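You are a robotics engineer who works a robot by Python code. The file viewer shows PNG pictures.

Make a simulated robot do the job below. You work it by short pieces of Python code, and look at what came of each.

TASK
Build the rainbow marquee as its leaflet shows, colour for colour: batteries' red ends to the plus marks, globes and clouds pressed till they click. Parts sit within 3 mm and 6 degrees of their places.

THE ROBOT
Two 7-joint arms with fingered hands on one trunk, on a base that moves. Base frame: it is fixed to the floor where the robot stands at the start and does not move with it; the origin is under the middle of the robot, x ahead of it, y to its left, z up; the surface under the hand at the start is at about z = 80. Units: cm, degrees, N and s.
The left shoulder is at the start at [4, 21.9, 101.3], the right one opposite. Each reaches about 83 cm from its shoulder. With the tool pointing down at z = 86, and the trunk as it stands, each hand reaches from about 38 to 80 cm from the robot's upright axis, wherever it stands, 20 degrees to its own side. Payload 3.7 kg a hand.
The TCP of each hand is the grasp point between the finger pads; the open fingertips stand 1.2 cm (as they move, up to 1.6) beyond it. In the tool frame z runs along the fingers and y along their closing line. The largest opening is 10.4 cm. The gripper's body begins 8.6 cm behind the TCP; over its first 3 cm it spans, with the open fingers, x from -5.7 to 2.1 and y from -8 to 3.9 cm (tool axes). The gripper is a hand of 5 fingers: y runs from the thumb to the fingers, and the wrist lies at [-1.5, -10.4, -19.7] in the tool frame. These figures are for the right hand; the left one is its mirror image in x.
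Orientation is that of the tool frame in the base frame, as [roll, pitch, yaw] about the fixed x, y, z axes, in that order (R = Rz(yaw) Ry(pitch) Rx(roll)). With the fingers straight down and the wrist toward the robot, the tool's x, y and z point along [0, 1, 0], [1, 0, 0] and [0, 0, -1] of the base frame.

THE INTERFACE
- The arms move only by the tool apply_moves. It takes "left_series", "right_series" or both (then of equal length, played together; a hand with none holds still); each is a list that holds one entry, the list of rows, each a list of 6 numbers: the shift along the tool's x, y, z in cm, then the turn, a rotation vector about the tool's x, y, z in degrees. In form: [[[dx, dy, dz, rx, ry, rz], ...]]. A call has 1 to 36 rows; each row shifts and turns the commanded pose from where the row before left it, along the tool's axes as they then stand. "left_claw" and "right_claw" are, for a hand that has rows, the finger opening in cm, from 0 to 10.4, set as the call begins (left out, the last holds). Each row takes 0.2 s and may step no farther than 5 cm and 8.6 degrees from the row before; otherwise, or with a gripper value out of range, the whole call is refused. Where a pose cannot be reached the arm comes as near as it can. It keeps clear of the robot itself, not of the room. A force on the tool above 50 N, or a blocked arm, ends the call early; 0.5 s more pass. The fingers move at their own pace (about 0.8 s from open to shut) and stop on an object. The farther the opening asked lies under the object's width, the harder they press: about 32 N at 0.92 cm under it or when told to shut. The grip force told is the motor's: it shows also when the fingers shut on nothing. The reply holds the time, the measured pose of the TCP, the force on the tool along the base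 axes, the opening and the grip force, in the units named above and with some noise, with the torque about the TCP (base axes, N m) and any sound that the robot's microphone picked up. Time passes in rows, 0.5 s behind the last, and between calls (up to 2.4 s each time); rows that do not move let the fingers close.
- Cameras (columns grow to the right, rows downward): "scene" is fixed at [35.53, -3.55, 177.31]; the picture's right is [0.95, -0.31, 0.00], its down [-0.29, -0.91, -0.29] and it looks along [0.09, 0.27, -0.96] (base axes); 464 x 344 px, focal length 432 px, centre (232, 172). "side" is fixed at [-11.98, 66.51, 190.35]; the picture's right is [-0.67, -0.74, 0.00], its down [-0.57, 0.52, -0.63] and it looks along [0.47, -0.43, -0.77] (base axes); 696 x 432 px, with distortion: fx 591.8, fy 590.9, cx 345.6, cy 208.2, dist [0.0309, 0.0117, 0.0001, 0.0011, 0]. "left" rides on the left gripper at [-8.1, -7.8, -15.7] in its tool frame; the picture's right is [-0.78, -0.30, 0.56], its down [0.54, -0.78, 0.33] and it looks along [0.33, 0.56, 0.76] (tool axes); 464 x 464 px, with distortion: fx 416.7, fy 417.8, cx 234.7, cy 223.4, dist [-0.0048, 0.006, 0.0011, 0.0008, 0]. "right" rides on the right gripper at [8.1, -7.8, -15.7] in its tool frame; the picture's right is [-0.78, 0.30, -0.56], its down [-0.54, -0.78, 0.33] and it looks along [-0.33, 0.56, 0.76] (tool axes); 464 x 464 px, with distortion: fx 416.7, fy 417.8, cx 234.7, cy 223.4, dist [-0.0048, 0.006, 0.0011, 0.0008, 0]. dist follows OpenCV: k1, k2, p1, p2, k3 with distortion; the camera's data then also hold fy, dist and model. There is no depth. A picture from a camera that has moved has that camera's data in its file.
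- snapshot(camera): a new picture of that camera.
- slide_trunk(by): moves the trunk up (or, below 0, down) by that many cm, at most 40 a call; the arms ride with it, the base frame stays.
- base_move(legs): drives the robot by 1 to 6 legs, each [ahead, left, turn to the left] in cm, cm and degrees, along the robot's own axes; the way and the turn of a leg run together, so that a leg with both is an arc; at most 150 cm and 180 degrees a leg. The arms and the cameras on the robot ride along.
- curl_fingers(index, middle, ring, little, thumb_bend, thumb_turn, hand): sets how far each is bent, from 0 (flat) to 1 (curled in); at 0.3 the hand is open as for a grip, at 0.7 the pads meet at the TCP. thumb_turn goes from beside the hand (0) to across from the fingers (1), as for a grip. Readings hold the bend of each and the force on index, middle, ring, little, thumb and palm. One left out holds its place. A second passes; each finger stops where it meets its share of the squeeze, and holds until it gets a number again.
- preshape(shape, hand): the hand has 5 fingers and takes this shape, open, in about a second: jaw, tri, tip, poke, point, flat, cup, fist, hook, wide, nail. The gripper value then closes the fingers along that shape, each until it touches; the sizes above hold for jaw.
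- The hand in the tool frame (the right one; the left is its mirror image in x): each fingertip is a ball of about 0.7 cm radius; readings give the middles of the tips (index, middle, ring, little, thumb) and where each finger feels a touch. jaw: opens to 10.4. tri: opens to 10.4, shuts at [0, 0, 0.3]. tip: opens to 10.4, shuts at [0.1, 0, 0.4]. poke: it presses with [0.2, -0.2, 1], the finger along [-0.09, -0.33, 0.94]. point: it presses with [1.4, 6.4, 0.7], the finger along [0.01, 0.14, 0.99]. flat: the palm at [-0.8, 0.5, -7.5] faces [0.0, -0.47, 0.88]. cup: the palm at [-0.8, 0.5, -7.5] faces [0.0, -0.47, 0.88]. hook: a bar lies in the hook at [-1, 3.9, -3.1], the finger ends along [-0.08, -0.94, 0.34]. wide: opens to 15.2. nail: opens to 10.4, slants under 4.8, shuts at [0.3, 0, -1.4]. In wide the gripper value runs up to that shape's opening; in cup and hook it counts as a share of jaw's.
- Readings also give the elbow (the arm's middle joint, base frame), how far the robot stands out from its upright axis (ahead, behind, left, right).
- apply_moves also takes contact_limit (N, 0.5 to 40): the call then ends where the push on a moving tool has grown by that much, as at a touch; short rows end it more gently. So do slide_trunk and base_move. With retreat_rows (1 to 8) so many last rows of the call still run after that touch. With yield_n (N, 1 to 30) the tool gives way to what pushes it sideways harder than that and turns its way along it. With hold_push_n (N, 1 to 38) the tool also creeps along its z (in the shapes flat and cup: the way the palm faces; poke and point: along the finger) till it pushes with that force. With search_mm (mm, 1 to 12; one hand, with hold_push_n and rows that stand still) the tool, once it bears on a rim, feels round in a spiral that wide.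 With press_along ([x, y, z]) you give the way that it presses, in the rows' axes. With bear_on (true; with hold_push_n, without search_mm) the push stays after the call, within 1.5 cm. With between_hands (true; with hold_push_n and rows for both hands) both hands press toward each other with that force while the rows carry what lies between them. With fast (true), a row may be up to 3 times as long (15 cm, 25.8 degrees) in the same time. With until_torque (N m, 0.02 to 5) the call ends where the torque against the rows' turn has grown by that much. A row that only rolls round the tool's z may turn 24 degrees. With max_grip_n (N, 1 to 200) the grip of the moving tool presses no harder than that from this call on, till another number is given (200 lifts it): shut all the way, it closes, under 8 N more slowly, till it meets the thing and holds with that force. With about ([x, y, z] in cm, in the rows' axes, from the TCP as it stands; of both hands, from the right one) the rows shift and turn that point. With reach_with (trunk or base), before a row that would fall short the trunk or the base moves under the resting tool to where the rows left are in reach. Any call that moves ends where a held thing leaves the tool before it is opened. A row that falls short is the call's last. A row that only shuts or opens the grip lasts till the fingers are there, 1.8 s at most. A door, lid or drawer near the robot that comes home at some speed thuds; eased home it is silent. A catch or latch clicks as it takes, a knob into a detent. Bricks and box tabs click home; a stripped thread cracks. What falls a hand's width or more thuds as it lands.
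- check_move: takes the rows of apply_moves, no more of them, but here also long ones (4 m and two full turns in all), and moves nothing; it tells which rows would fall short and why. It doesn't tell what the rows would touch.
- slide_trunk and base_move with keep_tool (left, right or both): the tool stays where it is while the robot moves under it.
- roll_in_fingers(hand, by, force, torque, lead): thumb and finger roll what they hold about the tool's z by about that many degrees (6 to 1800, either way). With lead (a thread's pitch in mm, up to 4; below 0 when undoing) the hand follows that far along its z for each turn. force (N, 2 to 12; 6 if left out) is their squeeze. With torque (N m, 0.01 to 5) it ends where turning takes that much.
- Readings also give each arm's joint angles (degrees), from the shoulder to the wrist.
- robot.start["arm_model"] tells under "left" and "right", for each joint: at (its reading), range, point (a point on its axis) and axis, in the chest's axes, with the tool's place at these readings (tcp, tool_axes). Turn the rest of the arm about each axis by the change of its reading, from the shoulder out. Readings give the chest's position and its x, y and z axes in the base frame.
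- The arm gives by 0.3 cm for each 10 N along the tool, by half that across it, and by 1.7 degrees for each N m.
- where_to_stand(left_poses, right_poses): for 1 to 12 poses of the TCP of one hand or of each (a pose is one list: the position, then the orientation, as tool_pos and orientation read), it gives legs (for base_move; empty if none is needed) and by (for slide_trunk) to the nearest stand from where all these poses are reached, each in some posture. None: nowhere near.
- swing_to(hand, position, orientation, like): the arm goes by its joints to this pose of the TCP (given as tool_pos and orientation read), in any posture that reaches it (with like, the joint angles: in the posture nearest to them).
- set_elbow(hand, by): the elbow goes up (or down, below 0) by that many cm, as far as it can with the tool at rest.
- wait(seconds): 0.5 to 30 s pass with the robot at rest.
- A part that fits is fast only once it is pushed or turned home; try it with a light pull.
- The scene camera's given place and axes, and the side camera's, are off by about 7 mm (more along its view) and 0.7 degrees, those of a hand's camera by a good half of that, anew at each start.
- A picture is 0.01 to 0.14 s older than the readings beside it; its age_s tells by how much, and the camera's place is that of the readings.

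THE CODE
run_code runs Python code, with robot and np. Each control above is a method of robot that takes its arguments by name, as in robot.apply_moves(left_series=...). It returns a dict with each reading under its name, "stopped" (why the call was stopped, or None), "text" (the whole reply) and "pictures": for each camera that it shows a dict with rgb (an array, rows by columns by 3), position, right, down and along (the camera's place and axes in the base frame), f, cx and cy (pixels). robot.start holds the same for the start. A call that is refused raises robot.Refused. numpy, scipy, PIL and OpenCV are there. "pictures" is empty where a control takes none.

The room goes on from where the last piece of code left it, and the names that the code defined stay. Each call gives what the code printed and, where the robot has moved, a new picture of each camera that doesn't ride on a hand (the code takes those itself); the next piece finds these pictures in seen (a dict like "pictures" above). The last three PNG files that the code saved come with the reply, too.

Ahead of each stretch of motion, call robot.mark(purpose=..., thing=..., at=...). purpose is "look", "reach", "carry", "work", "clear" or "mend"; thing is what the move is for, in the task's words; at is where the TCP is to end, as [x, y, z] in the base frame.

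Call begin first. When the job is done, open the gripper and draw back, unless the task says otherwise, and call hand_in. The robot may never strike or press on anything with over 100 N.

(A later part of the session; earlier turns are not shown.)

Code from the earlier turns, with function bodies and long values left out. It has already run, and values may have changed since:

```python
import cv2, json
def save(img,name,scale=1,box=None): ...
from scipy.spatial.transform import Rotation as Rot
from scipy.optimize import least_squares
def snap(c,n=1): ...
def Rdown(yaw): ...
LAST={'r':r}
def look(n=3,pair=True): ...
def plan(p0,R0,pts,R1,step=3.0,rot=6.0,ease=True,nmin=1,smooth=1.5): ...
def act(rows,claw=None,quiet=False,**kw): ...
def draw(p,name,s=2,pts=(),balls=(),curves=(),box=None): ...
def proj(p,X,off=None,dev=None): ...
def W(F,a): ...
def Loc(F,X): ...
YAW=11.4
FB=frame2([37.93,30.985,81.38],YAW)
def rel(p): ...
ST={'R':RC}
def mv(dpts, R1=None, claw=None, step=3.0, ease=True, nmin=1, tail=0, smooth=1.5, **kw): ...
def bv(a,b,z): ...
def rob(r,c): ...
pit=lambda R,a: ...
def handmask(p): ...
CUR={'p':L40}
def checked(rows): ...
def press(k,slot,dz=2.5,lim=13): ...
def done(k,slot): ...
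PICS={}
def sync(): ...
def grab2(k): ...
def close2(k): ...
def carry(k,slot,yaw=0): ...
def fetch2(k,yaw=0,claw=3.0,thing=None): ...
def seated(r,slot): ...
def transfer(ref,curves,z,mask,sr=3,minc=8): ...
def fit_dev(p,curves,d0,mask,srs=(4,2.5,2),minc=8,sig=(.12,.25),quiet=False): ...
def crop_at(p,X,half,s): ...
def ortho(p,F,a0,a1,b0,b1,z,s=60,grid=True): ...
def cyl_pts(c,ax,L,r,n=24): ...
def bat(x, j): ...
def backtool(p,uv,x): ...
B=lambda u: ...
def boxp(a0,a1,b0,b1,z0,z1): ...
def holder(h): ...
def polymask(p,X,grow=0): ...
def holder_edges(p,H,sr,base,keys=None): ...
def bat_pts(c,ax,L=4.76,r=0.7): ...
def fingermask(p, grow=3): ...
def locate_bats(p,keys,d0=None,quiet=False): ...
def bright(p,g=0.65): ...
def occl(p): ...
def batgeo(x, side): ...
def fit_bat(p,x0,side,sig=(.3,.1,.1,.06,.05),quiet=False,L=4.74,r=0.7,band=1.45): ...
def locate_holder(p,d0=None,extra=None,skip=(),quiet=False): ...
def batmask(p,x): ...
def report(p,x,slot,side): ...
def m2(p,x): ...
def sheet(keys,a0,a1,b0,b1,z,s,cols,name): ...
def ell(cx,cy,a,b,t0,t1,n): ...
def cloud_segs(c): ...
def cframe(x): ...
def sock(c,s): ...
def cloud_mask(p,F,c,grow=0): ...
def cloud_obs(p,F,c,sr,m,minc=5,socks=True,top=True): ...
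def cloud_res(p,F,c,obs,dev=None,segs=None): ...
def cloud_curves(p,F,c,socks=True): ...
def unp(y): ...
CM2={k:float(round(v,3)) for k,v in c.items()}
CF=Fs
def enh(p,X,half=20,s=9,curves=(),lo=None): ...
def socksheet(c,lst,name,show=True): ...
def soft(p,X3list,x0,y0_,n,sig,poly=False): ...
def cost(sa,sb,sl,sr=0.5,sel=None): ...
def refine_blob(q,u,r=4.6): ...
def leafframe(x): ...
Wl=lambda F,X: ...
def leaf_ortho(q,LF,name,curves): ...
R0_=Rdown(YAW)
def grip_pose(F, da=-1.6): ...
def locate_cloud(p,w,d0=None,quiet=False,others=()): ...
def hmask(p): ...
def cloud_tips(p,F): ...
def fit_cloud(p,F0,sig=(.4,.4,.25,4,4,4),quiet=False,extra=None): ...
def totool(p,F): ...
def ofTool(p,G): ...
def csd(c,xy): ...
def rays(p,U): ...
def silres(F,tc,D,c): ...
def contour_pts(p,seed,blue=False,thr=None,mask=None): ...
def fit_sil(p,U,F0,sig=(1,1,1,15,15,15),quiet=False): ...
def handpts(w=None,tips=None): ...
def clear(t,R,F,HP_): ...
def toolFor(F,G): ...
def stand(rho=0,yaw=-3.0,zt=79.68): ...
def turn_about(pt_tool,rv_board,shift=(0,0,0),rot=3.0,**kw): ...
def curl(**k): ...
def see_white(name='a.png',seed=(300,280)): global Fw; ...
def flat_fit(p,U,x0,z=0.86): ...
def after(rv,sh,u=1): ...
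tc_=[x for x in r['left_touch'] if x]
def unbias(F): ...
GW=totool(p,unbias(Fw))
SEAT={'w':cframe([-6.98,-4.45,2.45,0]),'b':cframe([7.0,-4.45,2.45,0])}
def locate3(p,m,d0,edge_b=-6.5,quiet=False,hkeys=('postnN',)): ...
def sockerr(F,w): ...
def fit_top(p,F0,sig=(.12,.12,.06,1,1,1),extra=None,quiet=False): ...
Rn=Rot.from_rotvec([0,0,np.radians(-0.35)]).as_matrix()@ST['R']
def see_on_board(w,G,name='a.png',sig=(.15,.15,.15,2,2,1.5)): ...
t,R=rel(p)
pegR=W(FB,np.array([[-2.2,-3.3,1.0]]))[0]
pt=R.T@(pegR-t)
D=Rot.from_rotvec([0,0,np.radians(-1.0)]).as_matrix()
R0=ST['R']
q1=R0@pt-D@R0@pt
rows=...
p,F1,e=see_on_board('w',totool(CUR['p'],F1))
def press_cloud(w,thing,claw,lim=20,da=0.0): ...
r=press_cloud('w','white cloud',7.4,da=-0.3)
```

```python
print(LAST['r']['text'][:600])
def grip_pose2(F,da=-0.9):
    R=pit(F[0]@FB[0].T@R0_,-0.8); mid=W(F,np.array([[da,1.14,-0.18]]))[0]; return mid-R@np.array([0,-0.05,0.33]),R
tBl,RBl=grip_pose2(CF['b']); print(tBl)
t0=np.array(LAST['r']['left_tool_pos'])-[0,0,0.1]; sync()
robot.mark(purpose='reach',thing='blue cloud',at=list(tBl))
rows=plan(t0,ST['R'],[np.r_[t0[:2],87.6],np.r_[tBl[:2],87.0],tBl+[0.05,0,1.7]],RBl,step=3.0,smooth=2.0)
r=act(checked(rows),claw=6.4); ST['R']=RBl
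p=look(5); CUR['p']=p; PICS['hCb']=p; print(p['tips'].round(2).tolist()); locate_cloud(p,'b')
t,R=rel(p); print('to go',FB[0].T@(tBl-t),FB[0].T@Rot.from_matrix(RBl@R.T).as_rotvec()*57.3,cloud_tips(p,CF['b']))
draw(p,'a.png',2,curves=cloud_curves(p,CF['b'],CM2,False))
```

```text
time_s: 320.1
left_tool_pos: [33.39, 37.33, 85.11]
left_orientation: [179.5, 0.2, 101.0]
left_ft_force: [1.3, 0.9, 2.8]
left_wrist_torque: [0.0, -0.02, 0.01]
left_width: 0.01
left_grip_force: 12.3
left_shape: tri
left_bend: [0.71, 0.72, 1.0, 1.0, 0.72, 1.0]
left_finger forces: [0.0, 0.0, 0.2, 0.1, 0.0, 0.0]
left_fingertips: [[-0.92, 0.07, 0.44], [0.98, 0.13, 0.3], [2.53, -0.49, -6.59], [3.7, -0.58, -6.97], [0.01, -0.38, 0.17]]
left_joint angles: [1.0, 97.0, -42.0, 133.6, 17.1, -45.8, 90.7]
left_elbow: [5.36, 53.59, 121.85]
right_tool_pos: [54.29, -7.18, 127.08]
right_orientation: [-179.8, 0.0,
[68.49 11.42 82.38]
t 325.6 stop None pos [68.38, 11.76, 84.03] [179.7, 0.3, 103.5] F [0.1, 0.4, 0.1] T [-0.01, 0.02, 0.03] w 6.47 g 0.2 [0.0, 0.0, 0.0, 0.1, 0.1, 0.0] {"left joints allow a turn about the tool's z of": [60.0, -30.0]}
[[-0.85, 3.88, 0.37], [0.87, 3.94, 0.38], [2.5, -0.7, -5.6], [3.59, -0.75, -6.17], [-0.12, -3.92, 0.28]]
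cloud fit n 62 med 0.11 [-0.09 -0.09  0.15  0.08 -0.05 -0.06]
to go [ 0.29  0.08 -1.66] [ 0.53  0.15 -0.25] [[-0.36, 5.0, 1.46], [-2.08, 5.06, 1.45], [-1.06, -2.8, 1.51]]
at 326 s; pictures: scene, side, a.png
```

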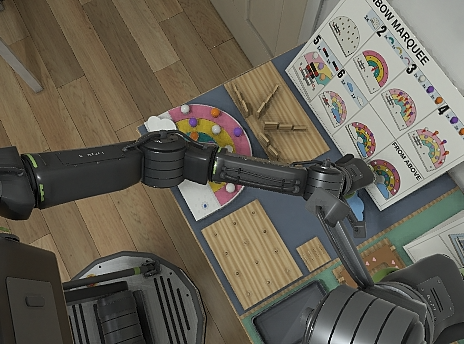

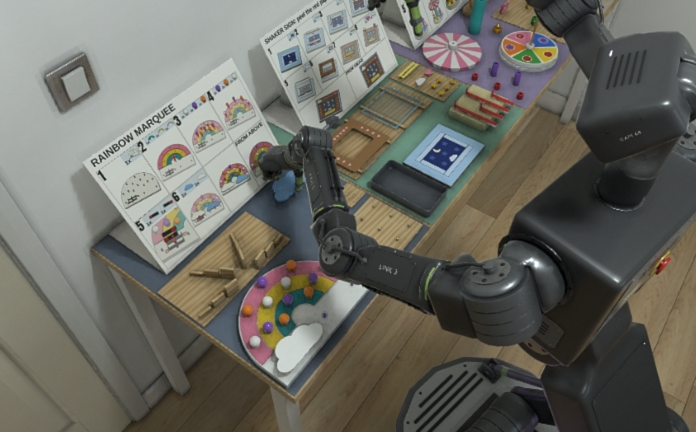

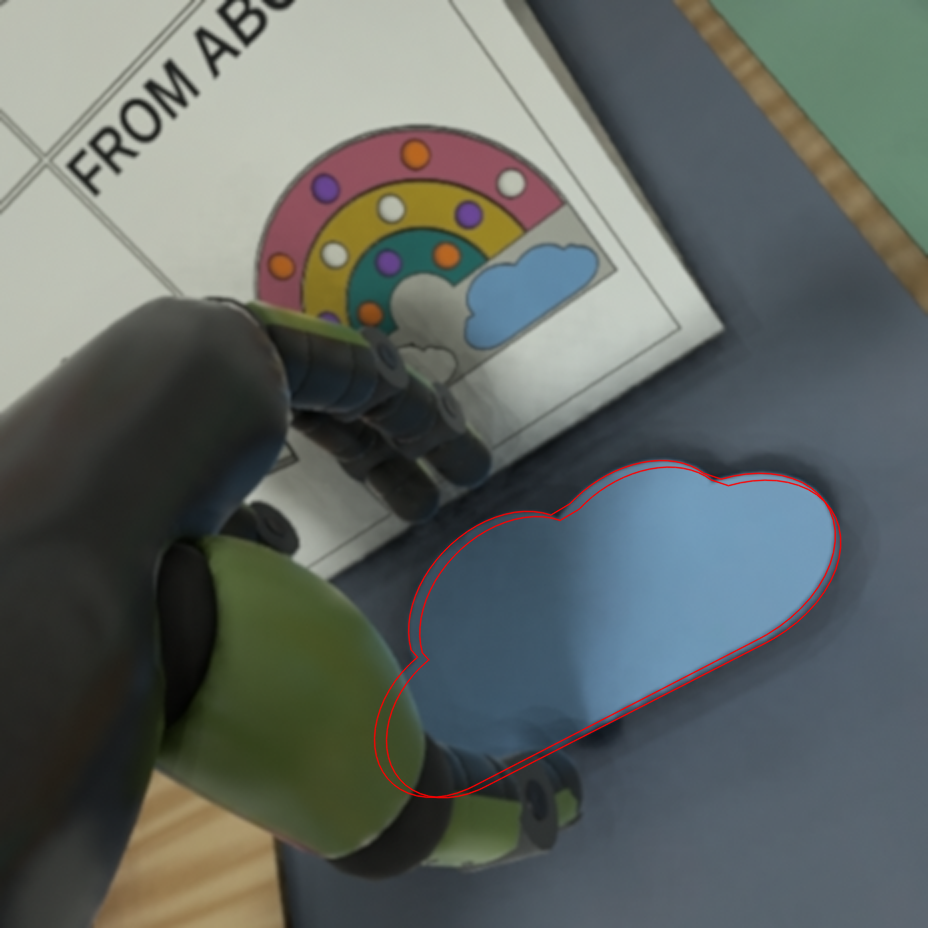

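```python
t,R=rel(CUR['p']); dR=Rot.from_rotvec(FB[0]@np.radians([0.45,0.1,-0.2])).as_matrix()
r=mv([bv(0.22,0.08,-0.6),bv(0.29,0.08,-1.62)],R1=dR@ST['R'],step=0.7,smooth=0.3)
d0=CUR['p']['dev']; p=look(6); CUR['p']=p; locate_cloud(p,'b',d0); t,R=rel(p); tp=p['tips'][[0,1,4]]
print('tips',cloud_tips(p,CF['b']),clear(t,R,CF['b'],handpts(tips=tp)))
im=p['rgbf']; print([(im[v,u].round()).tolist() for u,v in[(210,290),(230,250),(330,280),(330,360),(300,200),(200,245)]])
Fb=fit_top(p,CF['b'],(.2,.2,.3,.3,.3,1)); print(cloud_tips(p,Fb))
draw(bright(p,0.8),'a.png',3,box=(130,150,450,430),curves=cloud_curves(p,CF['b'],CM2,False))
```

```text
t 326.7 stop None pos [68.53, 11.27, 82.32] [179.3, -0.1, 103.0] F [0.1, 0.9, 0.7] T [0.04, 0.03, 0.01] w 6.47 g 0.0 [0.1, 0.1, 0.1, 0.1, 0.0, 0.1] {"left joints allow a turn about the tool's z of": [60.0, -30.0]}
cloud fit n 89 med 0.15 [-0.11 -0.1   0.08  0.02 -0.06 -0.13]
tips [[0.16, 4.95, -0.21], [-1.56, 5.02, -0.21], [-0.6, -2.85, -0.22]] [0.51, 0.23, 0.31, 1.47]
[[58.0, 82.0, 98.0], [22.0, 32.0, 39.0], [113.0, 152.0, 181.0], [72.0, 83.0, 96.0], [60.0, 69.0, 76.0], [28.0, 30.0, 29.0]]
top fit change [ 0.01 -0.01  0.02 -0.04  0.13  0.08] n 74 med 0.13
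[[0.16, 4.96, -0.22], [-1.56, 5.03, -0.23], [-0.62, -2.84, -0.24]]
at 327 s; pictures: scene, side, a.png
```

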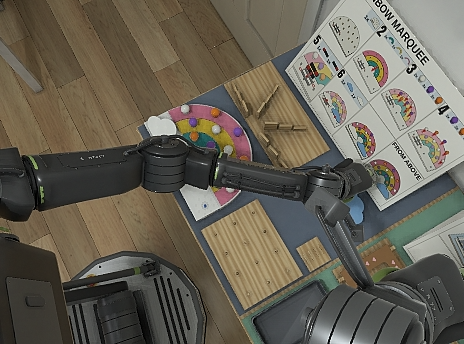

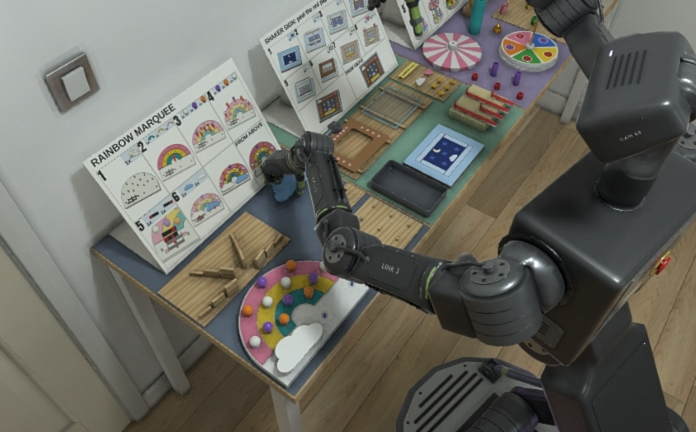

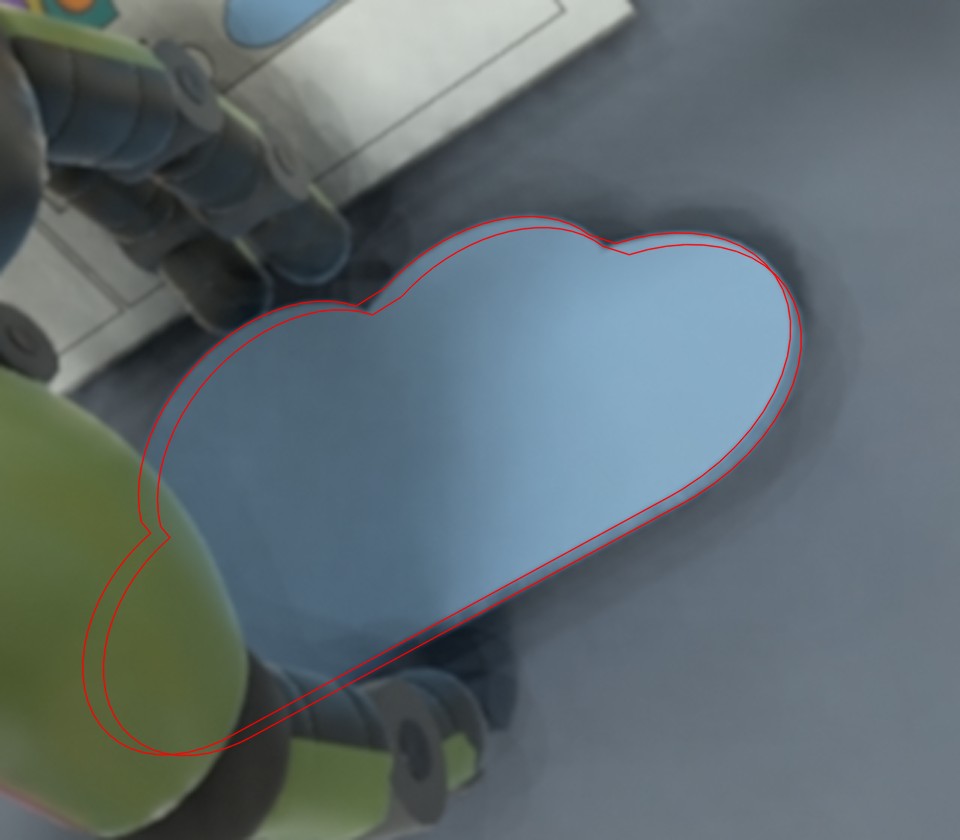

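```python
r=curl(index=0.52,middle=0.498,thumb_bend=0.505)
d0=CUR['p']['dev']; p=look(6); CUR['p']=p; p['dev']=d0.copy()
Fb=fit_cloud(p,CF['b'],sig=(.3,.3,.1,3,2,4)); Fb=fit_top(p,Fb,(.2,.2,.1,2,2,2)); print(cloud_tips(p,Fb),np.degrees(Rot.from_matrix(FB[0].T@Fb[0]).as_rotvec()))
draw(bright(p,0.8),'a.png',3,box=(130,150,450,430),curves=cloud_curves(p,Fb,CM2,False))
```

```text
t 327.9 stop None pos [68.53, 11.28, 82.34] [179.3, -0.1, 103.0] F [-0.4, -0.2, 0.1] T [-0.03, 0.01, 0.01] w 5.08 g 4.5 [4.1, 0.1, 0.0, 0.0, 4.5, 0.1] {'left_mean force': [-0.04, 0.06, -0.16], 'left_touch': [[-0.54, 2.67, 0.23], None, None, None, [-0.14, -2.92, 0.24]]}
[0.51, 0.48, 0.95, 0.96, 0.5, 0.99] [[-0.66, 3.12, 0.42], [1.13, 3.53, 0.3], [-0.08, -3.48, 0.26]]
cloud pose change (a,b,z, about a,b,z) [-0.02  0.08  0.05  0.67  1.42  0.51] n 76 med 0.1 sd [0.01 0.02 0.04 0.41 0.33 0.24]
top fit change [ 0.   -0.    0.01 -0.02  0.36  0.15] n 61 med 0.08
[[0.01, 4.09, -0.3], [-1.78, 4.53, -0.23], [-0.67, -2.5, -0.16]] [0.68 1.77 2.46]
at 328 s; pictures: scene, side, a.png
```

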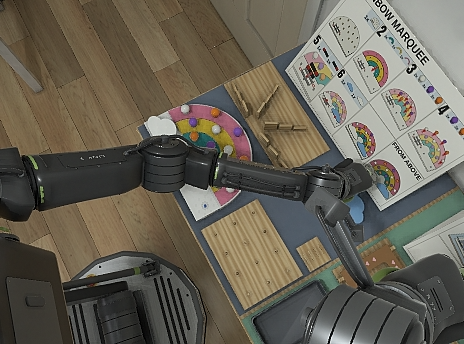

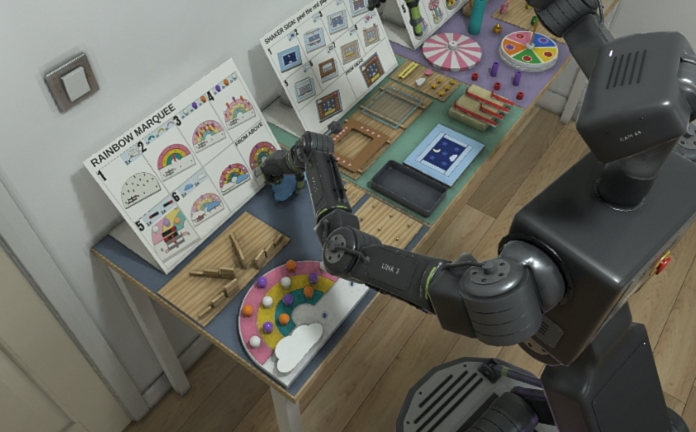

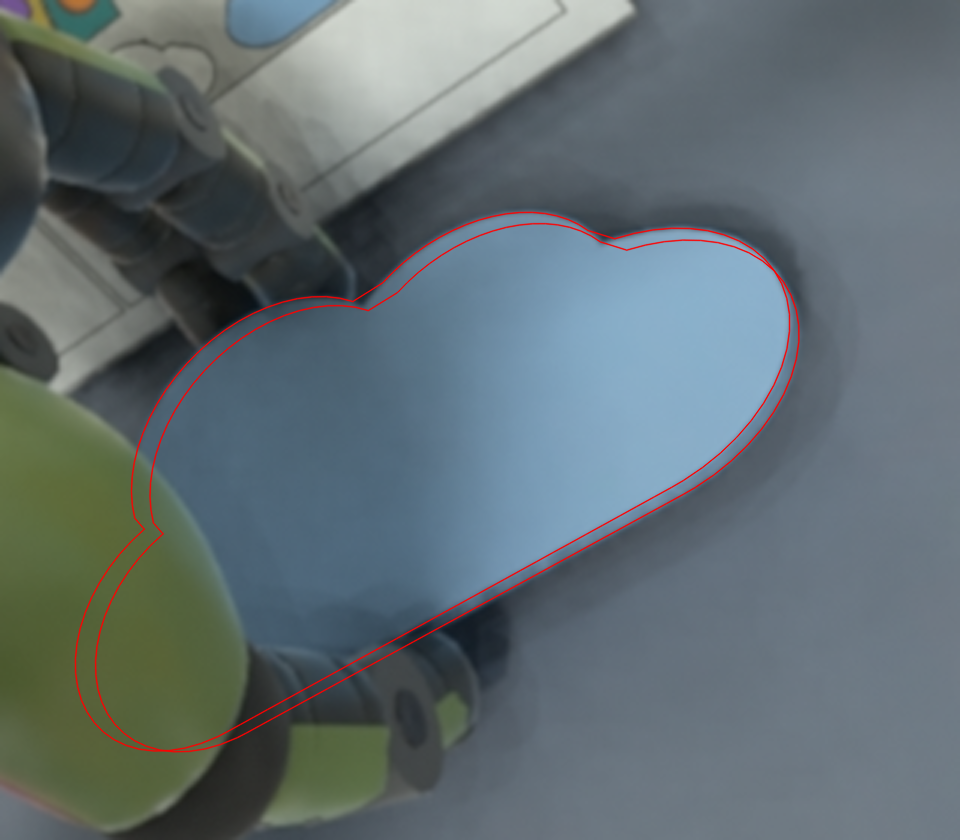

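```python
q=PICS['hCb']; F_=fit_cloud(q,CF['b'],sig=(.3,.3,.1,3,2,4)); F_=fit_top(q,F_,(.2,.2,.1,2,2,2)); print('standing',np.degrees(Rot.from_matrix(FB[0].T@F_[0]).as_rotvec()),Loc(FB,F_[1]))
p=CUR['p']; print('now',np.degrees(Rot.from_matrix(FB[0].T@Fb[0]).as_rotvec()),Loc(FB,Fb[1]),[W(Fb,sock(CM2,s))[:,2].min().round(2) for s in(-1,1)])
for q,F_ in((PICS['hCb'],CF['b']),(p,Fb)):
    U=contour_pts(q,(330,280),blue=True,thr=31,mask=hmask(q)); F2=fit_sil(q,U,F_)
t,R=rel(p); print('touch',np.round(Loc(Fb,t+np.array([[-0.54,2.67,0.23],[-0.14,-2.92,0.24]])@R.T),2))
```

```text
cloud pose change (a,b,z, about a,b,z) [-0.09  0.14 -0.08 -4.    0.71  0.34] n 71 med 0.22 sd [0.01 0.02 0.04 0.45 0.4  0.25]
top fit change [ 0.07 -0.11  0.05  3.1  -0.29 -0.16] n 83 med 0.11
standing [-0.89  0.43  2.  ] [[26.14 24.98  0.82]]
now [0.68 1.77 2.46] [[26.16 25.03  0.84]] [np.float64(79.92), np.float64(79.62)]
rot [0.2 0.7 2.3] origin [26.13 25.01  0.7 ] n 137 med 0.14 sd [0.01 0.01 0.04 0.53 0.29 0.17]
rot [1.9 1.9 2.7] origin [26.14 25.05  0.74] n 105 med 0.13 sd [0.01 0.02 0.06 0.91 0.33 0.22]
touch [[-0.12  3.64 -0.11]
 [-0.61 -1.94 -0.14]]
at 328 s; pictures: none, as the robot has not moved
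```

```python
r=curl(middle=0.515)
d0=CUR['p']['dev']; p=look(6); CUR['p']=p; p['dev']=d0.copy()
Fb=fit_top(p,Fb,(.2,.2,.1,2,2,2)); Fb=fit_top(p,Fb,(.2,.2,.1,2,2,2)); print(cloud_tips(p,Fb),np.degrees(Rot.from_matrix(FB[0].T@Fb[0]).as_rotvec())); GB_=totool(p,Fb)
tc_=[x for x in r['left_touch'] if x]
if len(tc_)==3 and min(x[2] for x in tc_)>0.0:
    robot.mark(purpose='carry',thing='blue cloud',at=[35.7,24.3,84.1])
    r=mv([bv(0,-0.2,2.6)],step=0.9)
    d0=CUR['p']['dev']; p=look(6); CUR['p']=p; p['dev']=d0.copy(); PICS['uCb']=p
    U=contour_pts(p,(330,280),blue=True,thr=31,mask=hmask(p)); F2=fit_sil(p,U,ofTool(p,GB_))
    Fb=fit_top(p,F2,(.2,.2,.1,2,2,2)); Fb=fit_top(p,Fb,(.2,.2,.1,2,2,2)); print(cloud_tips(p,Fb),np.degrees(Rot.from_matrix(FB[0].T@Fb[0]).as_rotvec()),Loc(FB,Fb[1]))
draw(bright(p,0.8),'a.png',3,box=(130,150,450,430),curves=cloud_curves(p,Fb,CM2,False))
```

```text
t 329.2 stop None pos [68.53, 11.27, 82.35] [179.3, -0.1, 103.0] F [0.7, 0.2, 0.2] T [-0.01, -0.03, -0.02] w 5.12 g 0.0 [0.1, 0.1, 0.1, 0.1, 0.0, 0.0] {'left_mean force': [-0.12, -0.11, -0.1]}
[0.52, 0.51, 0.95, 0.96, 0.47, 1.0] [[-0.71, 3.09, 0.38], [1.07, 3.17, 0.41], [0.12, -3.48, 0.41]]
top fit change [-0.01  0.08 -0.01 -0.29 -0.3  -0.41] n 10 med 0.35
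top fit change [-0.06  0.07  0.   -0.31  0.28 -0.33] n 9 med 0.41
[[0.09, 3.93, -0.2], [-1.69, 4.02, -0.28], [-0.75, -2.63, -0.33]] [0.09 1.75 1.72]
Traceback (most recent call last):
  File "code169", line 4, in <module>
    tc_=[x for x in r['left_touch'] if x]
                    ~^^^^^^^^^^^^^^
KeyError: 'left_touch'
at 329 s; pictures: scene, side
```

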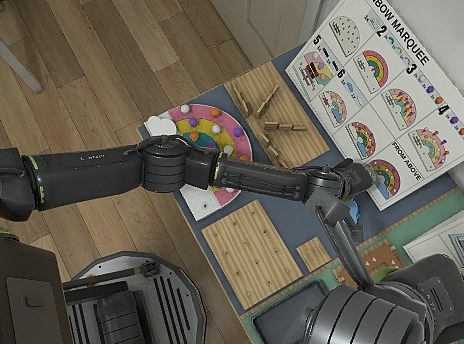

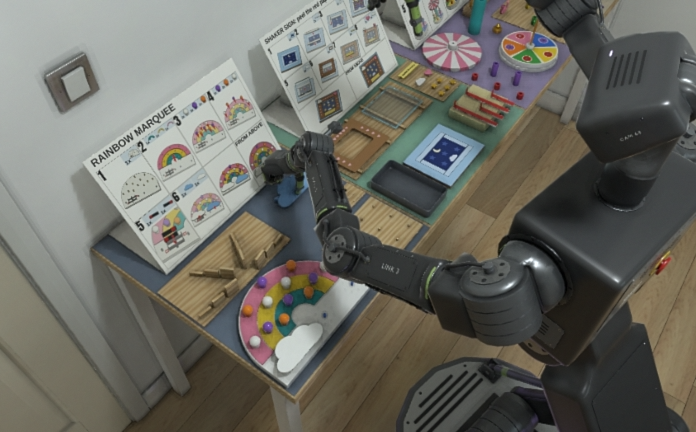

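```python
p=CUR['p']; save(bright(p,0.75)['rgb'],'a.png',2); print(r['text'][-400:])
q=snap('side',6); u=proj(q,CF['b'][1])[0].astype(int); save(bright(q,0.8)['rgb'],'b.png',9,(u[0]-50,u[1]-50,u[0]+50,u[1]+40))
q2=snap('scene',6); u=proj(q2,CF['b'][1])[0].astype(int); save(bright(q2,0.8)['rgb'],'c.png',9,(u[0]-50,u[1]-50,u[0]+50,u[1]+50))
```

```text
5.91, -0.06], [-4.36, 5.65, -1.82], [0.0, -5.97, 0.2]]
right_joint angles: [108.6, 18.3, -62.9, 77.8, -112.3, 105.8, -127.9]
right_elbow: [32.77, -30.12, 130.17]
trunk travel left (down, up): [-43.1, 4.1]
robot x, y, heading: [-0.19, -0.16, -0.1]
stands out: [74.9, 32.1, 31.6, 38.0]
chest position: [0.43, -0.02, 119.25]
chest axes: [[1.0, 0.0, -0.0034], [0.0, 1.0, 0.0001], [0.0034, -0.0001, 1.0]]
at 329 s; pictures: a.png, b.png, c.png
```

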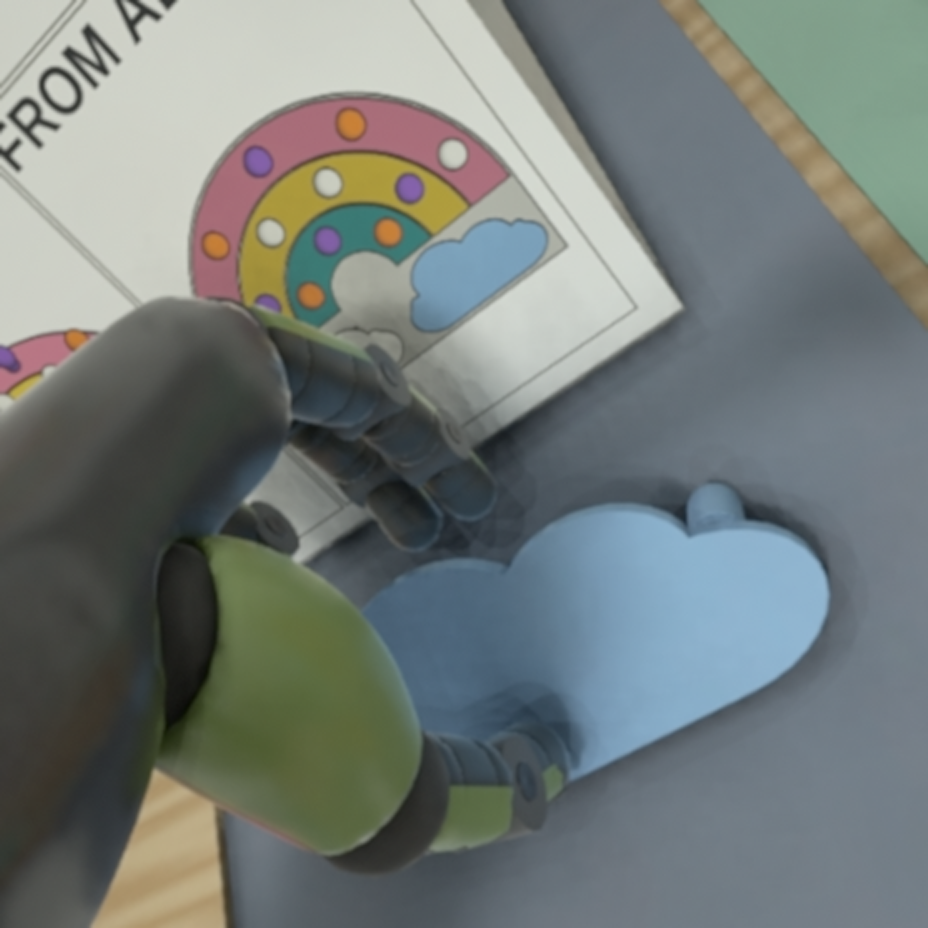

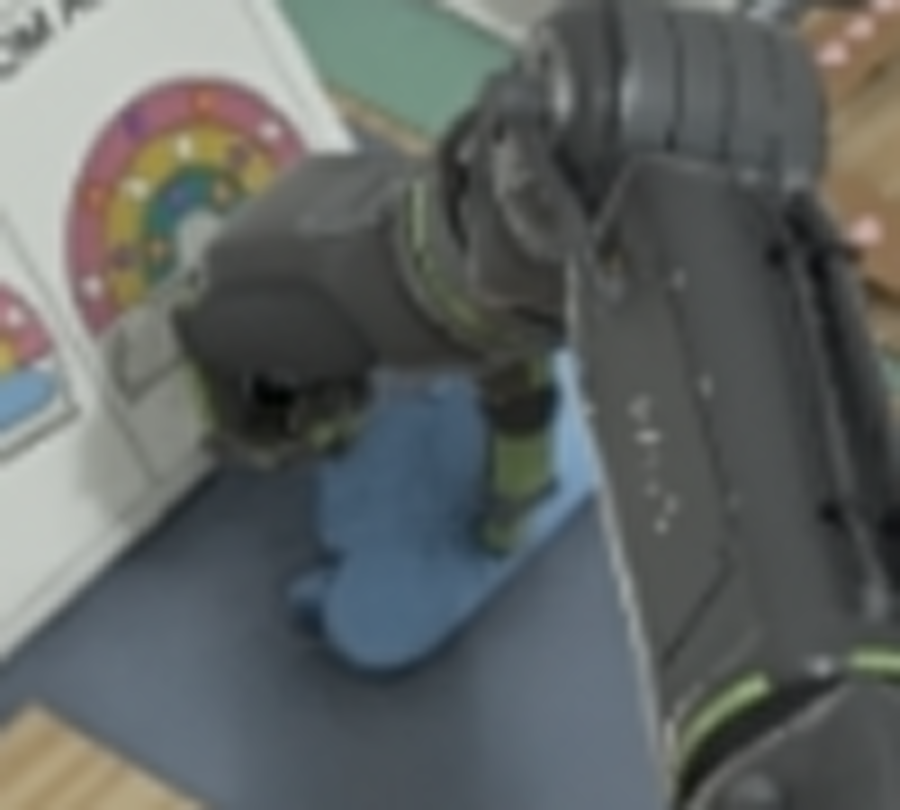

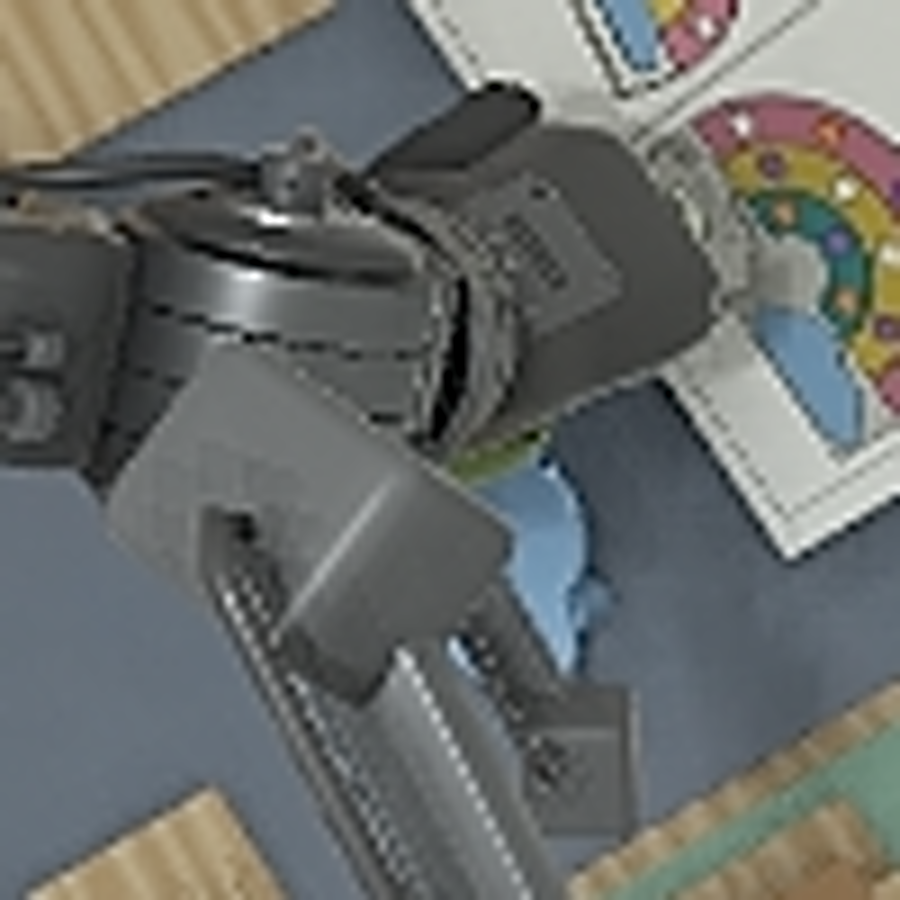

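```python
p=CUR['p']; tp=p['tips']
def tipped(a,b,yaw,rho,zt=79.78):
    Rm=FB[0]@Rot.from_rotvec(np.radians([0,0,yaw])).as_matrix()@Rot.from_rotvec(np.radians([rho,0,0])).as_matrix()
    pv=np.array([0,0.6,-2.45]); pw=np.r_[W(FB,np.array([[a,b,0]]))[0][:2],zt]; return (Rm,pw-Rm@pv)
m=hmask(p); cv2.circle(m,(358,252),19,1,-1); cv2.circle(m,(262,368),32,1,-1)
U=contour_pts(p,(330,310),blue=True,thr=31,mask=m); tc,D=rays(p,U)
s=least_squares(lambda x:rob(silres(tipped(*x),tc,D,CM2)*22,1.0),[26.15,25.6,2,39.5]); print(s.x,np.median(np.abs(s.fun)),len(U)); XT=s.x; FT=tipped(*XT)
F2=fit_sil(p,U,FT)
print('near edge z',W(FT,np.array([[0,-1.777,-0.48]]))[0,2],'tips',cloud_tips(p,FT))
draw(bright(p,0.75),'a.png',3,box=(130,170,450,440),curves=cloud_curves(p,FT,CM2,True))
draw(bright(q,0.8),'b.png',9,box=tuple(np.r_[proj(q,CF['b'][1])[0].astype(int)-50,proj(q,CF['b'][1])[0].astype(int)+45]),curves=cloud_curves(q,FT,CM2,True))
```

```text
[25.93 25.78  1.17 41.59] 0.12881108138332417 110
rot [41.7  1.7  1.1] origin [25.97 23.69 -0.14] n 110 med 0.11 sd [0.01 0.01 0.03 0.24 0.39 0.16]
near edge z 79.67543154218573 tips [[0.17, 4.57, -2.96], [-1.61, 4.61, -3.02], [-0.61, -0.42, 1.32]]
at 329 s; pictures: a.png, b.png
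```

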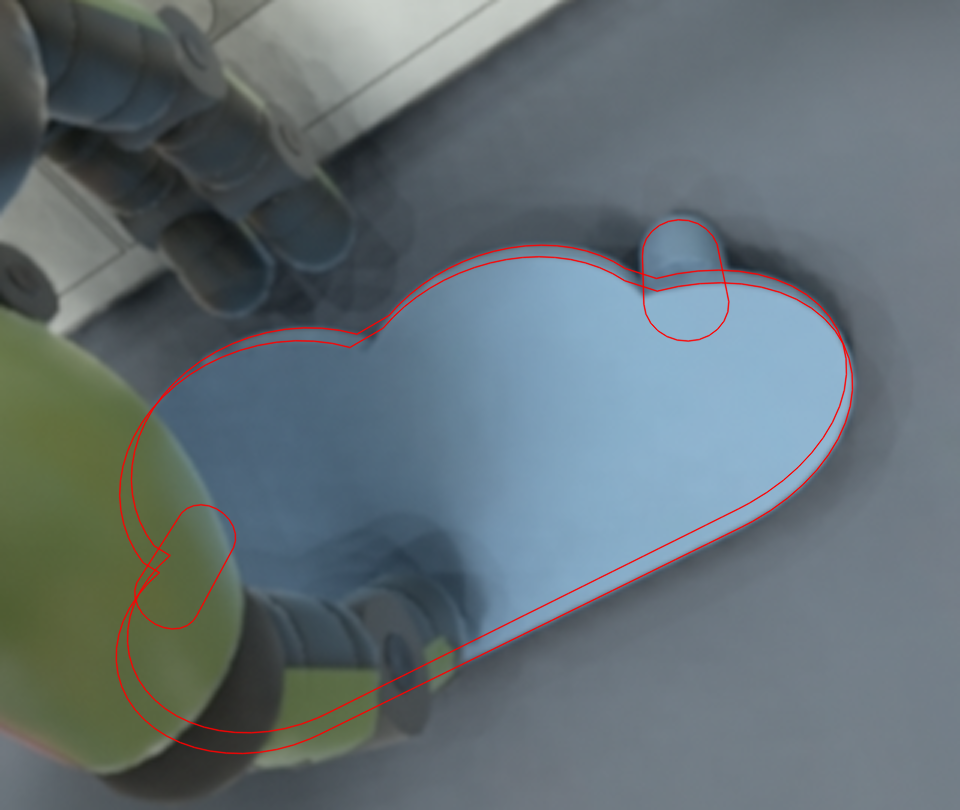

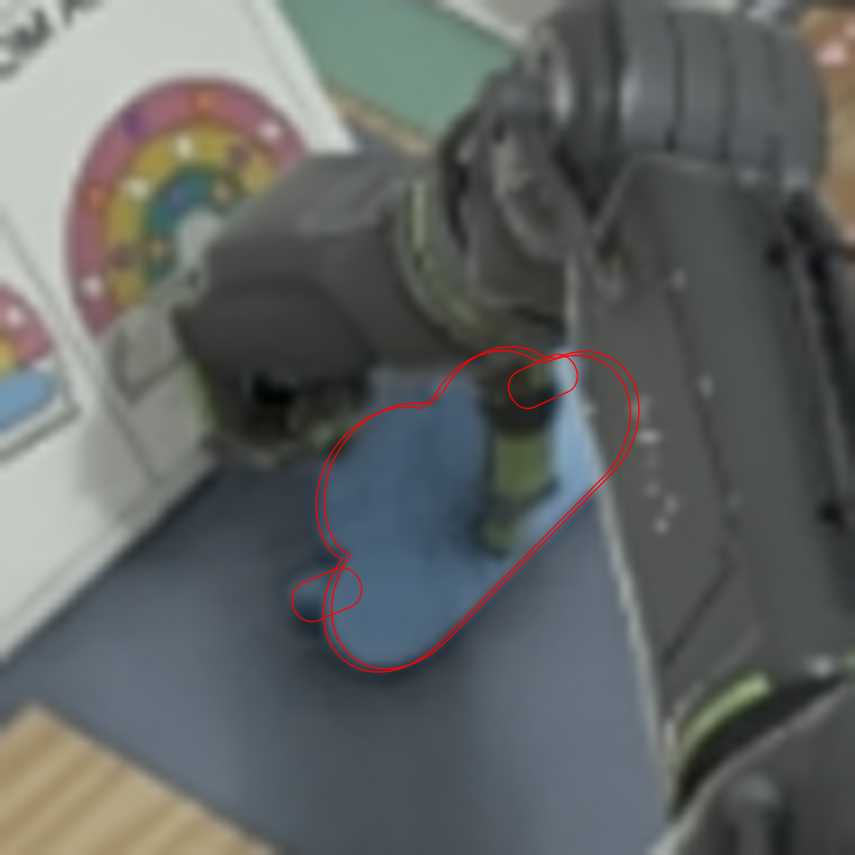

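```python
from PIL import Image
p=CUR['p']
draw(p,'a.png',2,curves=cloud_curves(p,FT,CM2,True))
for c,n in (('scene','b.png'),('side','c.png')):
    s=robot.snapshot(camera=c)['pictures'][c]
    Image.fromarray(s['rgb']).resize((s['rgb'].shape[1]*2,s['rgb'].shape[0]*2),Image.BICUBIC).save(n)
```

```text
at 329 s; pictures: a.png, b.png, c.png
```

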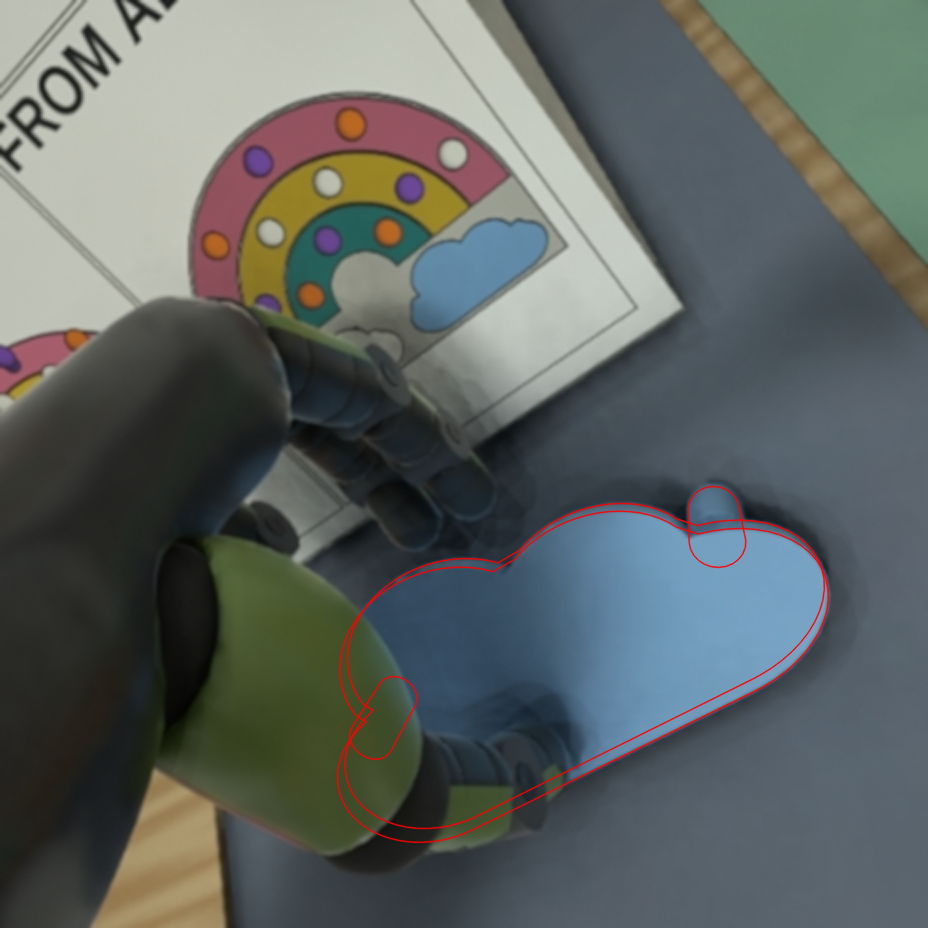

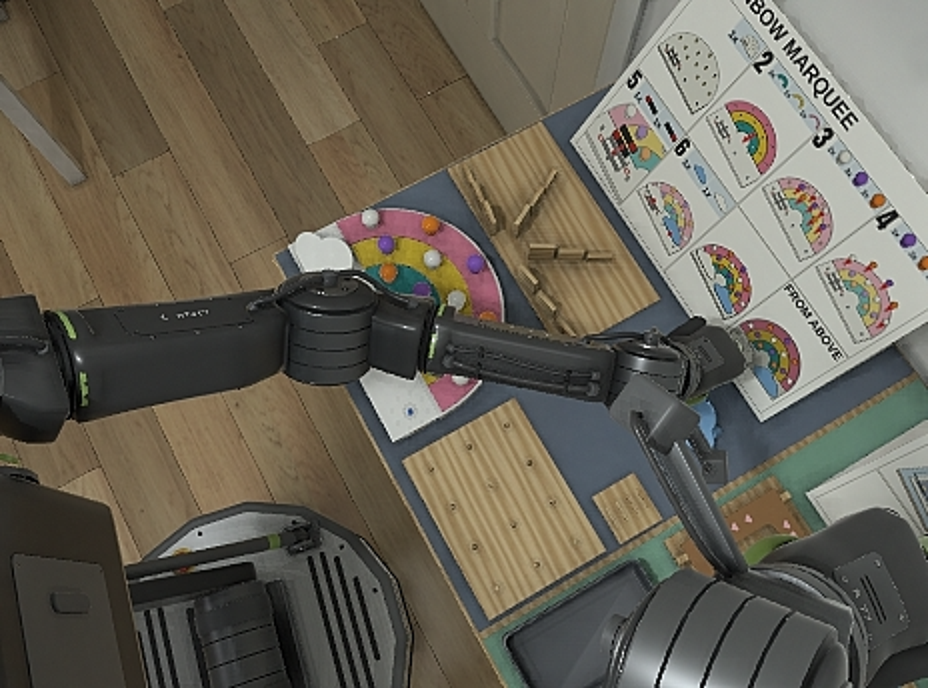

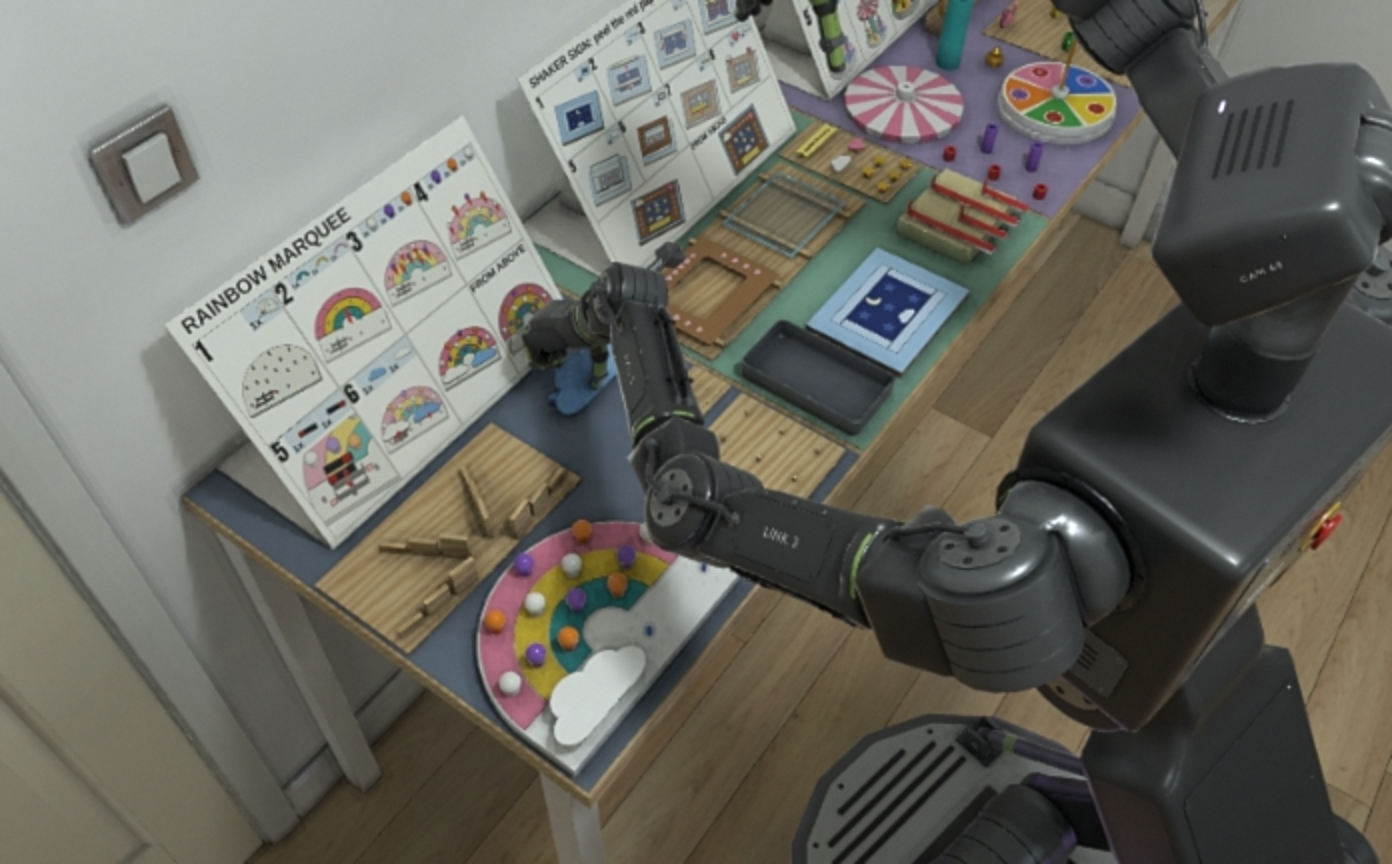

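```python
p=CUR['p']; t,R=rel(p); print('tool',Loc(FB,t)[0].round(2),t.round(2),np.degrees(Rot.from_matrix(R@Rdown(YAW).T).as_rotvec()).round(2))
print('tips in cloud frame',cloud_tips(p,FT)); print('clear now',clear(t,R,FT,handpts(tips=p['tips'][[0,1,4]])))
HP=handpts(6.4); print('clear opened',clear(t,R,FT,HP))
for dz in np.arange(0,3.6,0.4): print(round(dz,1),clear(t+[0,0,dz],R,FT,HP))
def leaf_clear(t,R,HP):
    X=t+HP[:,:3]@R.T; L_=Loc(FB,X); z=X[:,2]-79.78
    return ((31.5-L_[:,1])*np.sin(np.radians(60))+z*np.cos(np.radians(60))-HP[:,3]).min().round(2)
print('leaflet clearance',leaf_clear(t,R,HP),leaf_clear(t,R,handpts(tips=p['tips'][[0,1,4]])))
mid=np.array([0.02,3.92,0.37])
def tool_for_rho(rho,b=3.2,h=0.7,a=-1.63):
    F=tipped(XT[0],XT[1],XT[2],rho); return W(F,np.array([[a,b,h]]))[0]-R@mid,F
for rho in (41.6,35,28,20,12,7,2,0):
    tt,F=tool_for_rho(rho); print(rho,(Loc(FB,tt)[0]-Loc(FB,t)[0]).round(2),clear(tt,R,F,HP))
```

```text
tool [25.41 25.98  1.  ] [68.42 11.21 82.38] [ 0.3  -0.73  1.58]
tips in cloud frame [[0.17, 4.57, -2.96], [-1.61, 4.61, -3.02], [-0.61, -0.42, 1.32]]
clear now [1.93, 1.9, 0.56, 1.38]
clear opened [2.68, 2.5, 1.0, 1.51]
0.0 [2.68, 2.5, 1.0, 1.51]
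0.4 [2.54, 2.33, 1.3, 1.91]
0.8 [2.44, 2.21, 1.6, 2.31]
1.2 [2.39, 2.15, 1.9, 2.71]
1.6 [2.39, 2.13, 2.2, 3.11]
2.0 [2.44, 2.18, 2.5, 3.51]
2.4 [2.54, 2.27, 2.8, 3.91]
2.8 [2.68, 2.42, 3.1, 4.31]
3.2 [2.86, 2.61, 3.4, 4.71]
leaflet clearance 1.66 2.24
41.6 [-0.98 -4.3   1.8 ] [-0.01, 0.01, 5.27, 3.31]
35 [-0.99 -3.83  1.79] [-0.01, 0.01, 4.69, 3.3]
28 [-1.   -3.34  1.72] [-0.01, 0.01, 4.09, 3.23]
20 [-1.01 -2.79  1.57] [-0.01, 0.01, 3.44, 3.08]
12 [-1.02 -2.27  1.34] [-0.01, 0.01, 2.87, 2.85]
7 [-1.03 -1.96  1.16] [-0.01, 0.01, 2.57, 2.68]
2 [-1.03 -1.67  0.96] [-0.01, 0.01, 2.33, 2.47]
0 [-1.04 -1.56  0.87] [-0.01, 0.01, 2.26, 2.38]
at 329 s; pictures: none, as the robot has not moved
```

```python
sync(); R1=pit(FB[0]@Rot.from_rotvec([0,0,np.radians(XT[2])]).as_matrix()@FB[0].T@R0_,-0.8)
print('turn',np.degrees(Rot.from_matrix(R1@R.T).as_rotvec()).round(2))
wps=[bv(-0.15,-0.4,2.2),bv(-0.6,-2.0,3.4),bv(-0.95,-4.1,3.2),bv(-0.98,-4.65,2.15)]
rows=plan(np.zeros(3),ST['R'],wps,ST['R'],step=1.3,smooth=1.0)
q=t.copy()
for r_ in rows:
    q=q+ST['R']@np.array(r_[:3]); print((Loc(FB,q)[0]-Loc(FB,t)[0]).round(2),clear(q,R,FT,HP),leaf_clear(q,R,HP))
assert min(min(clear(t+ST['R']@np.sum(np.array(rows)[:i+1,:3],0),R,FT,HP)) for i in range(len(rows)))>0.3
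robot.mark(purpose='mend',thing='blue cloud',at=list(t+bv(-1.03,-1.67,0.96)))
r=act(checked(rows)+[[0.]*6],claw=6.4,max_grip_n=5)
print(np.round(r['left_fingertips'],2).tolist(),r['left_shape'])
d0=CUR['p']['dev']; p=look(6); CUR['p']=p; CF['b']=FT; locate_cloud(p,'b',d0)
print(cloud_tips(p,FT)); draw(p,'a.png',2,curves=cloud_curves(p,FT,CM2,True))
```

```text
turn [-0.15 -0.06 -0.41]
[-0.04 -0.1   0.52] [2.41, 2.2, 1.46, 2.04] 2.01
[-0.09 -0.25  1.35] [2.12, 1.88, 2.18, 2.87] 2.55
[-0.23 -0.7   2.32] [1.82, 1.59, 3.2, 3.83] 3.42
[-0.48 -1.61  3.06] [1.43, 1.27, 4.35, 4.57] 4.58
[-0.72 -2.75  3.32] [0.92, 0.85, 5.3, 4.83] 5.7
[-0.9  -3.81  3.19] [0.79, 0.81, 5.91, 4.7] 6.55
[-0.97 -4.4   2.62] [0.67, 0.69, 5.89, 4.14] 6.78
[-0.98 -4.65  2.15] [0.48, 0.5, 5.76, 3.66] 6.76
t 331.4 stop None pos [63.89, 11.34, 84.57] [179.3, -0.1, 103.0] F [1.5, 0.0, 0.1] T [-0.01, -0.03, -0.01] w 6.25 g 0.1 [0.1, 0.0, 0.0, 0.1, 0.1, 0.0] {"left joints allow a turn about the tool's z of": [90.0, -60.0]}
[[-0.89, 3.94, 0.43], [0.84, 3.89, 0.36], [2.5, -0.7, -5.6], [3.59, -0.75, -6.17], [0.03, -3.95, 0.28]] tri
cloud fit n 80 med 0.14 [-0.1  -0.02  0.06 -0.06 -0.07 -0.1 ]
[[-0.75, 3.15, 1.05], [-2.48, 3.15, 1.15], [-1.62, -2.71, 6.34]]
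at 331 s; pictures: scene, side, a.png
```

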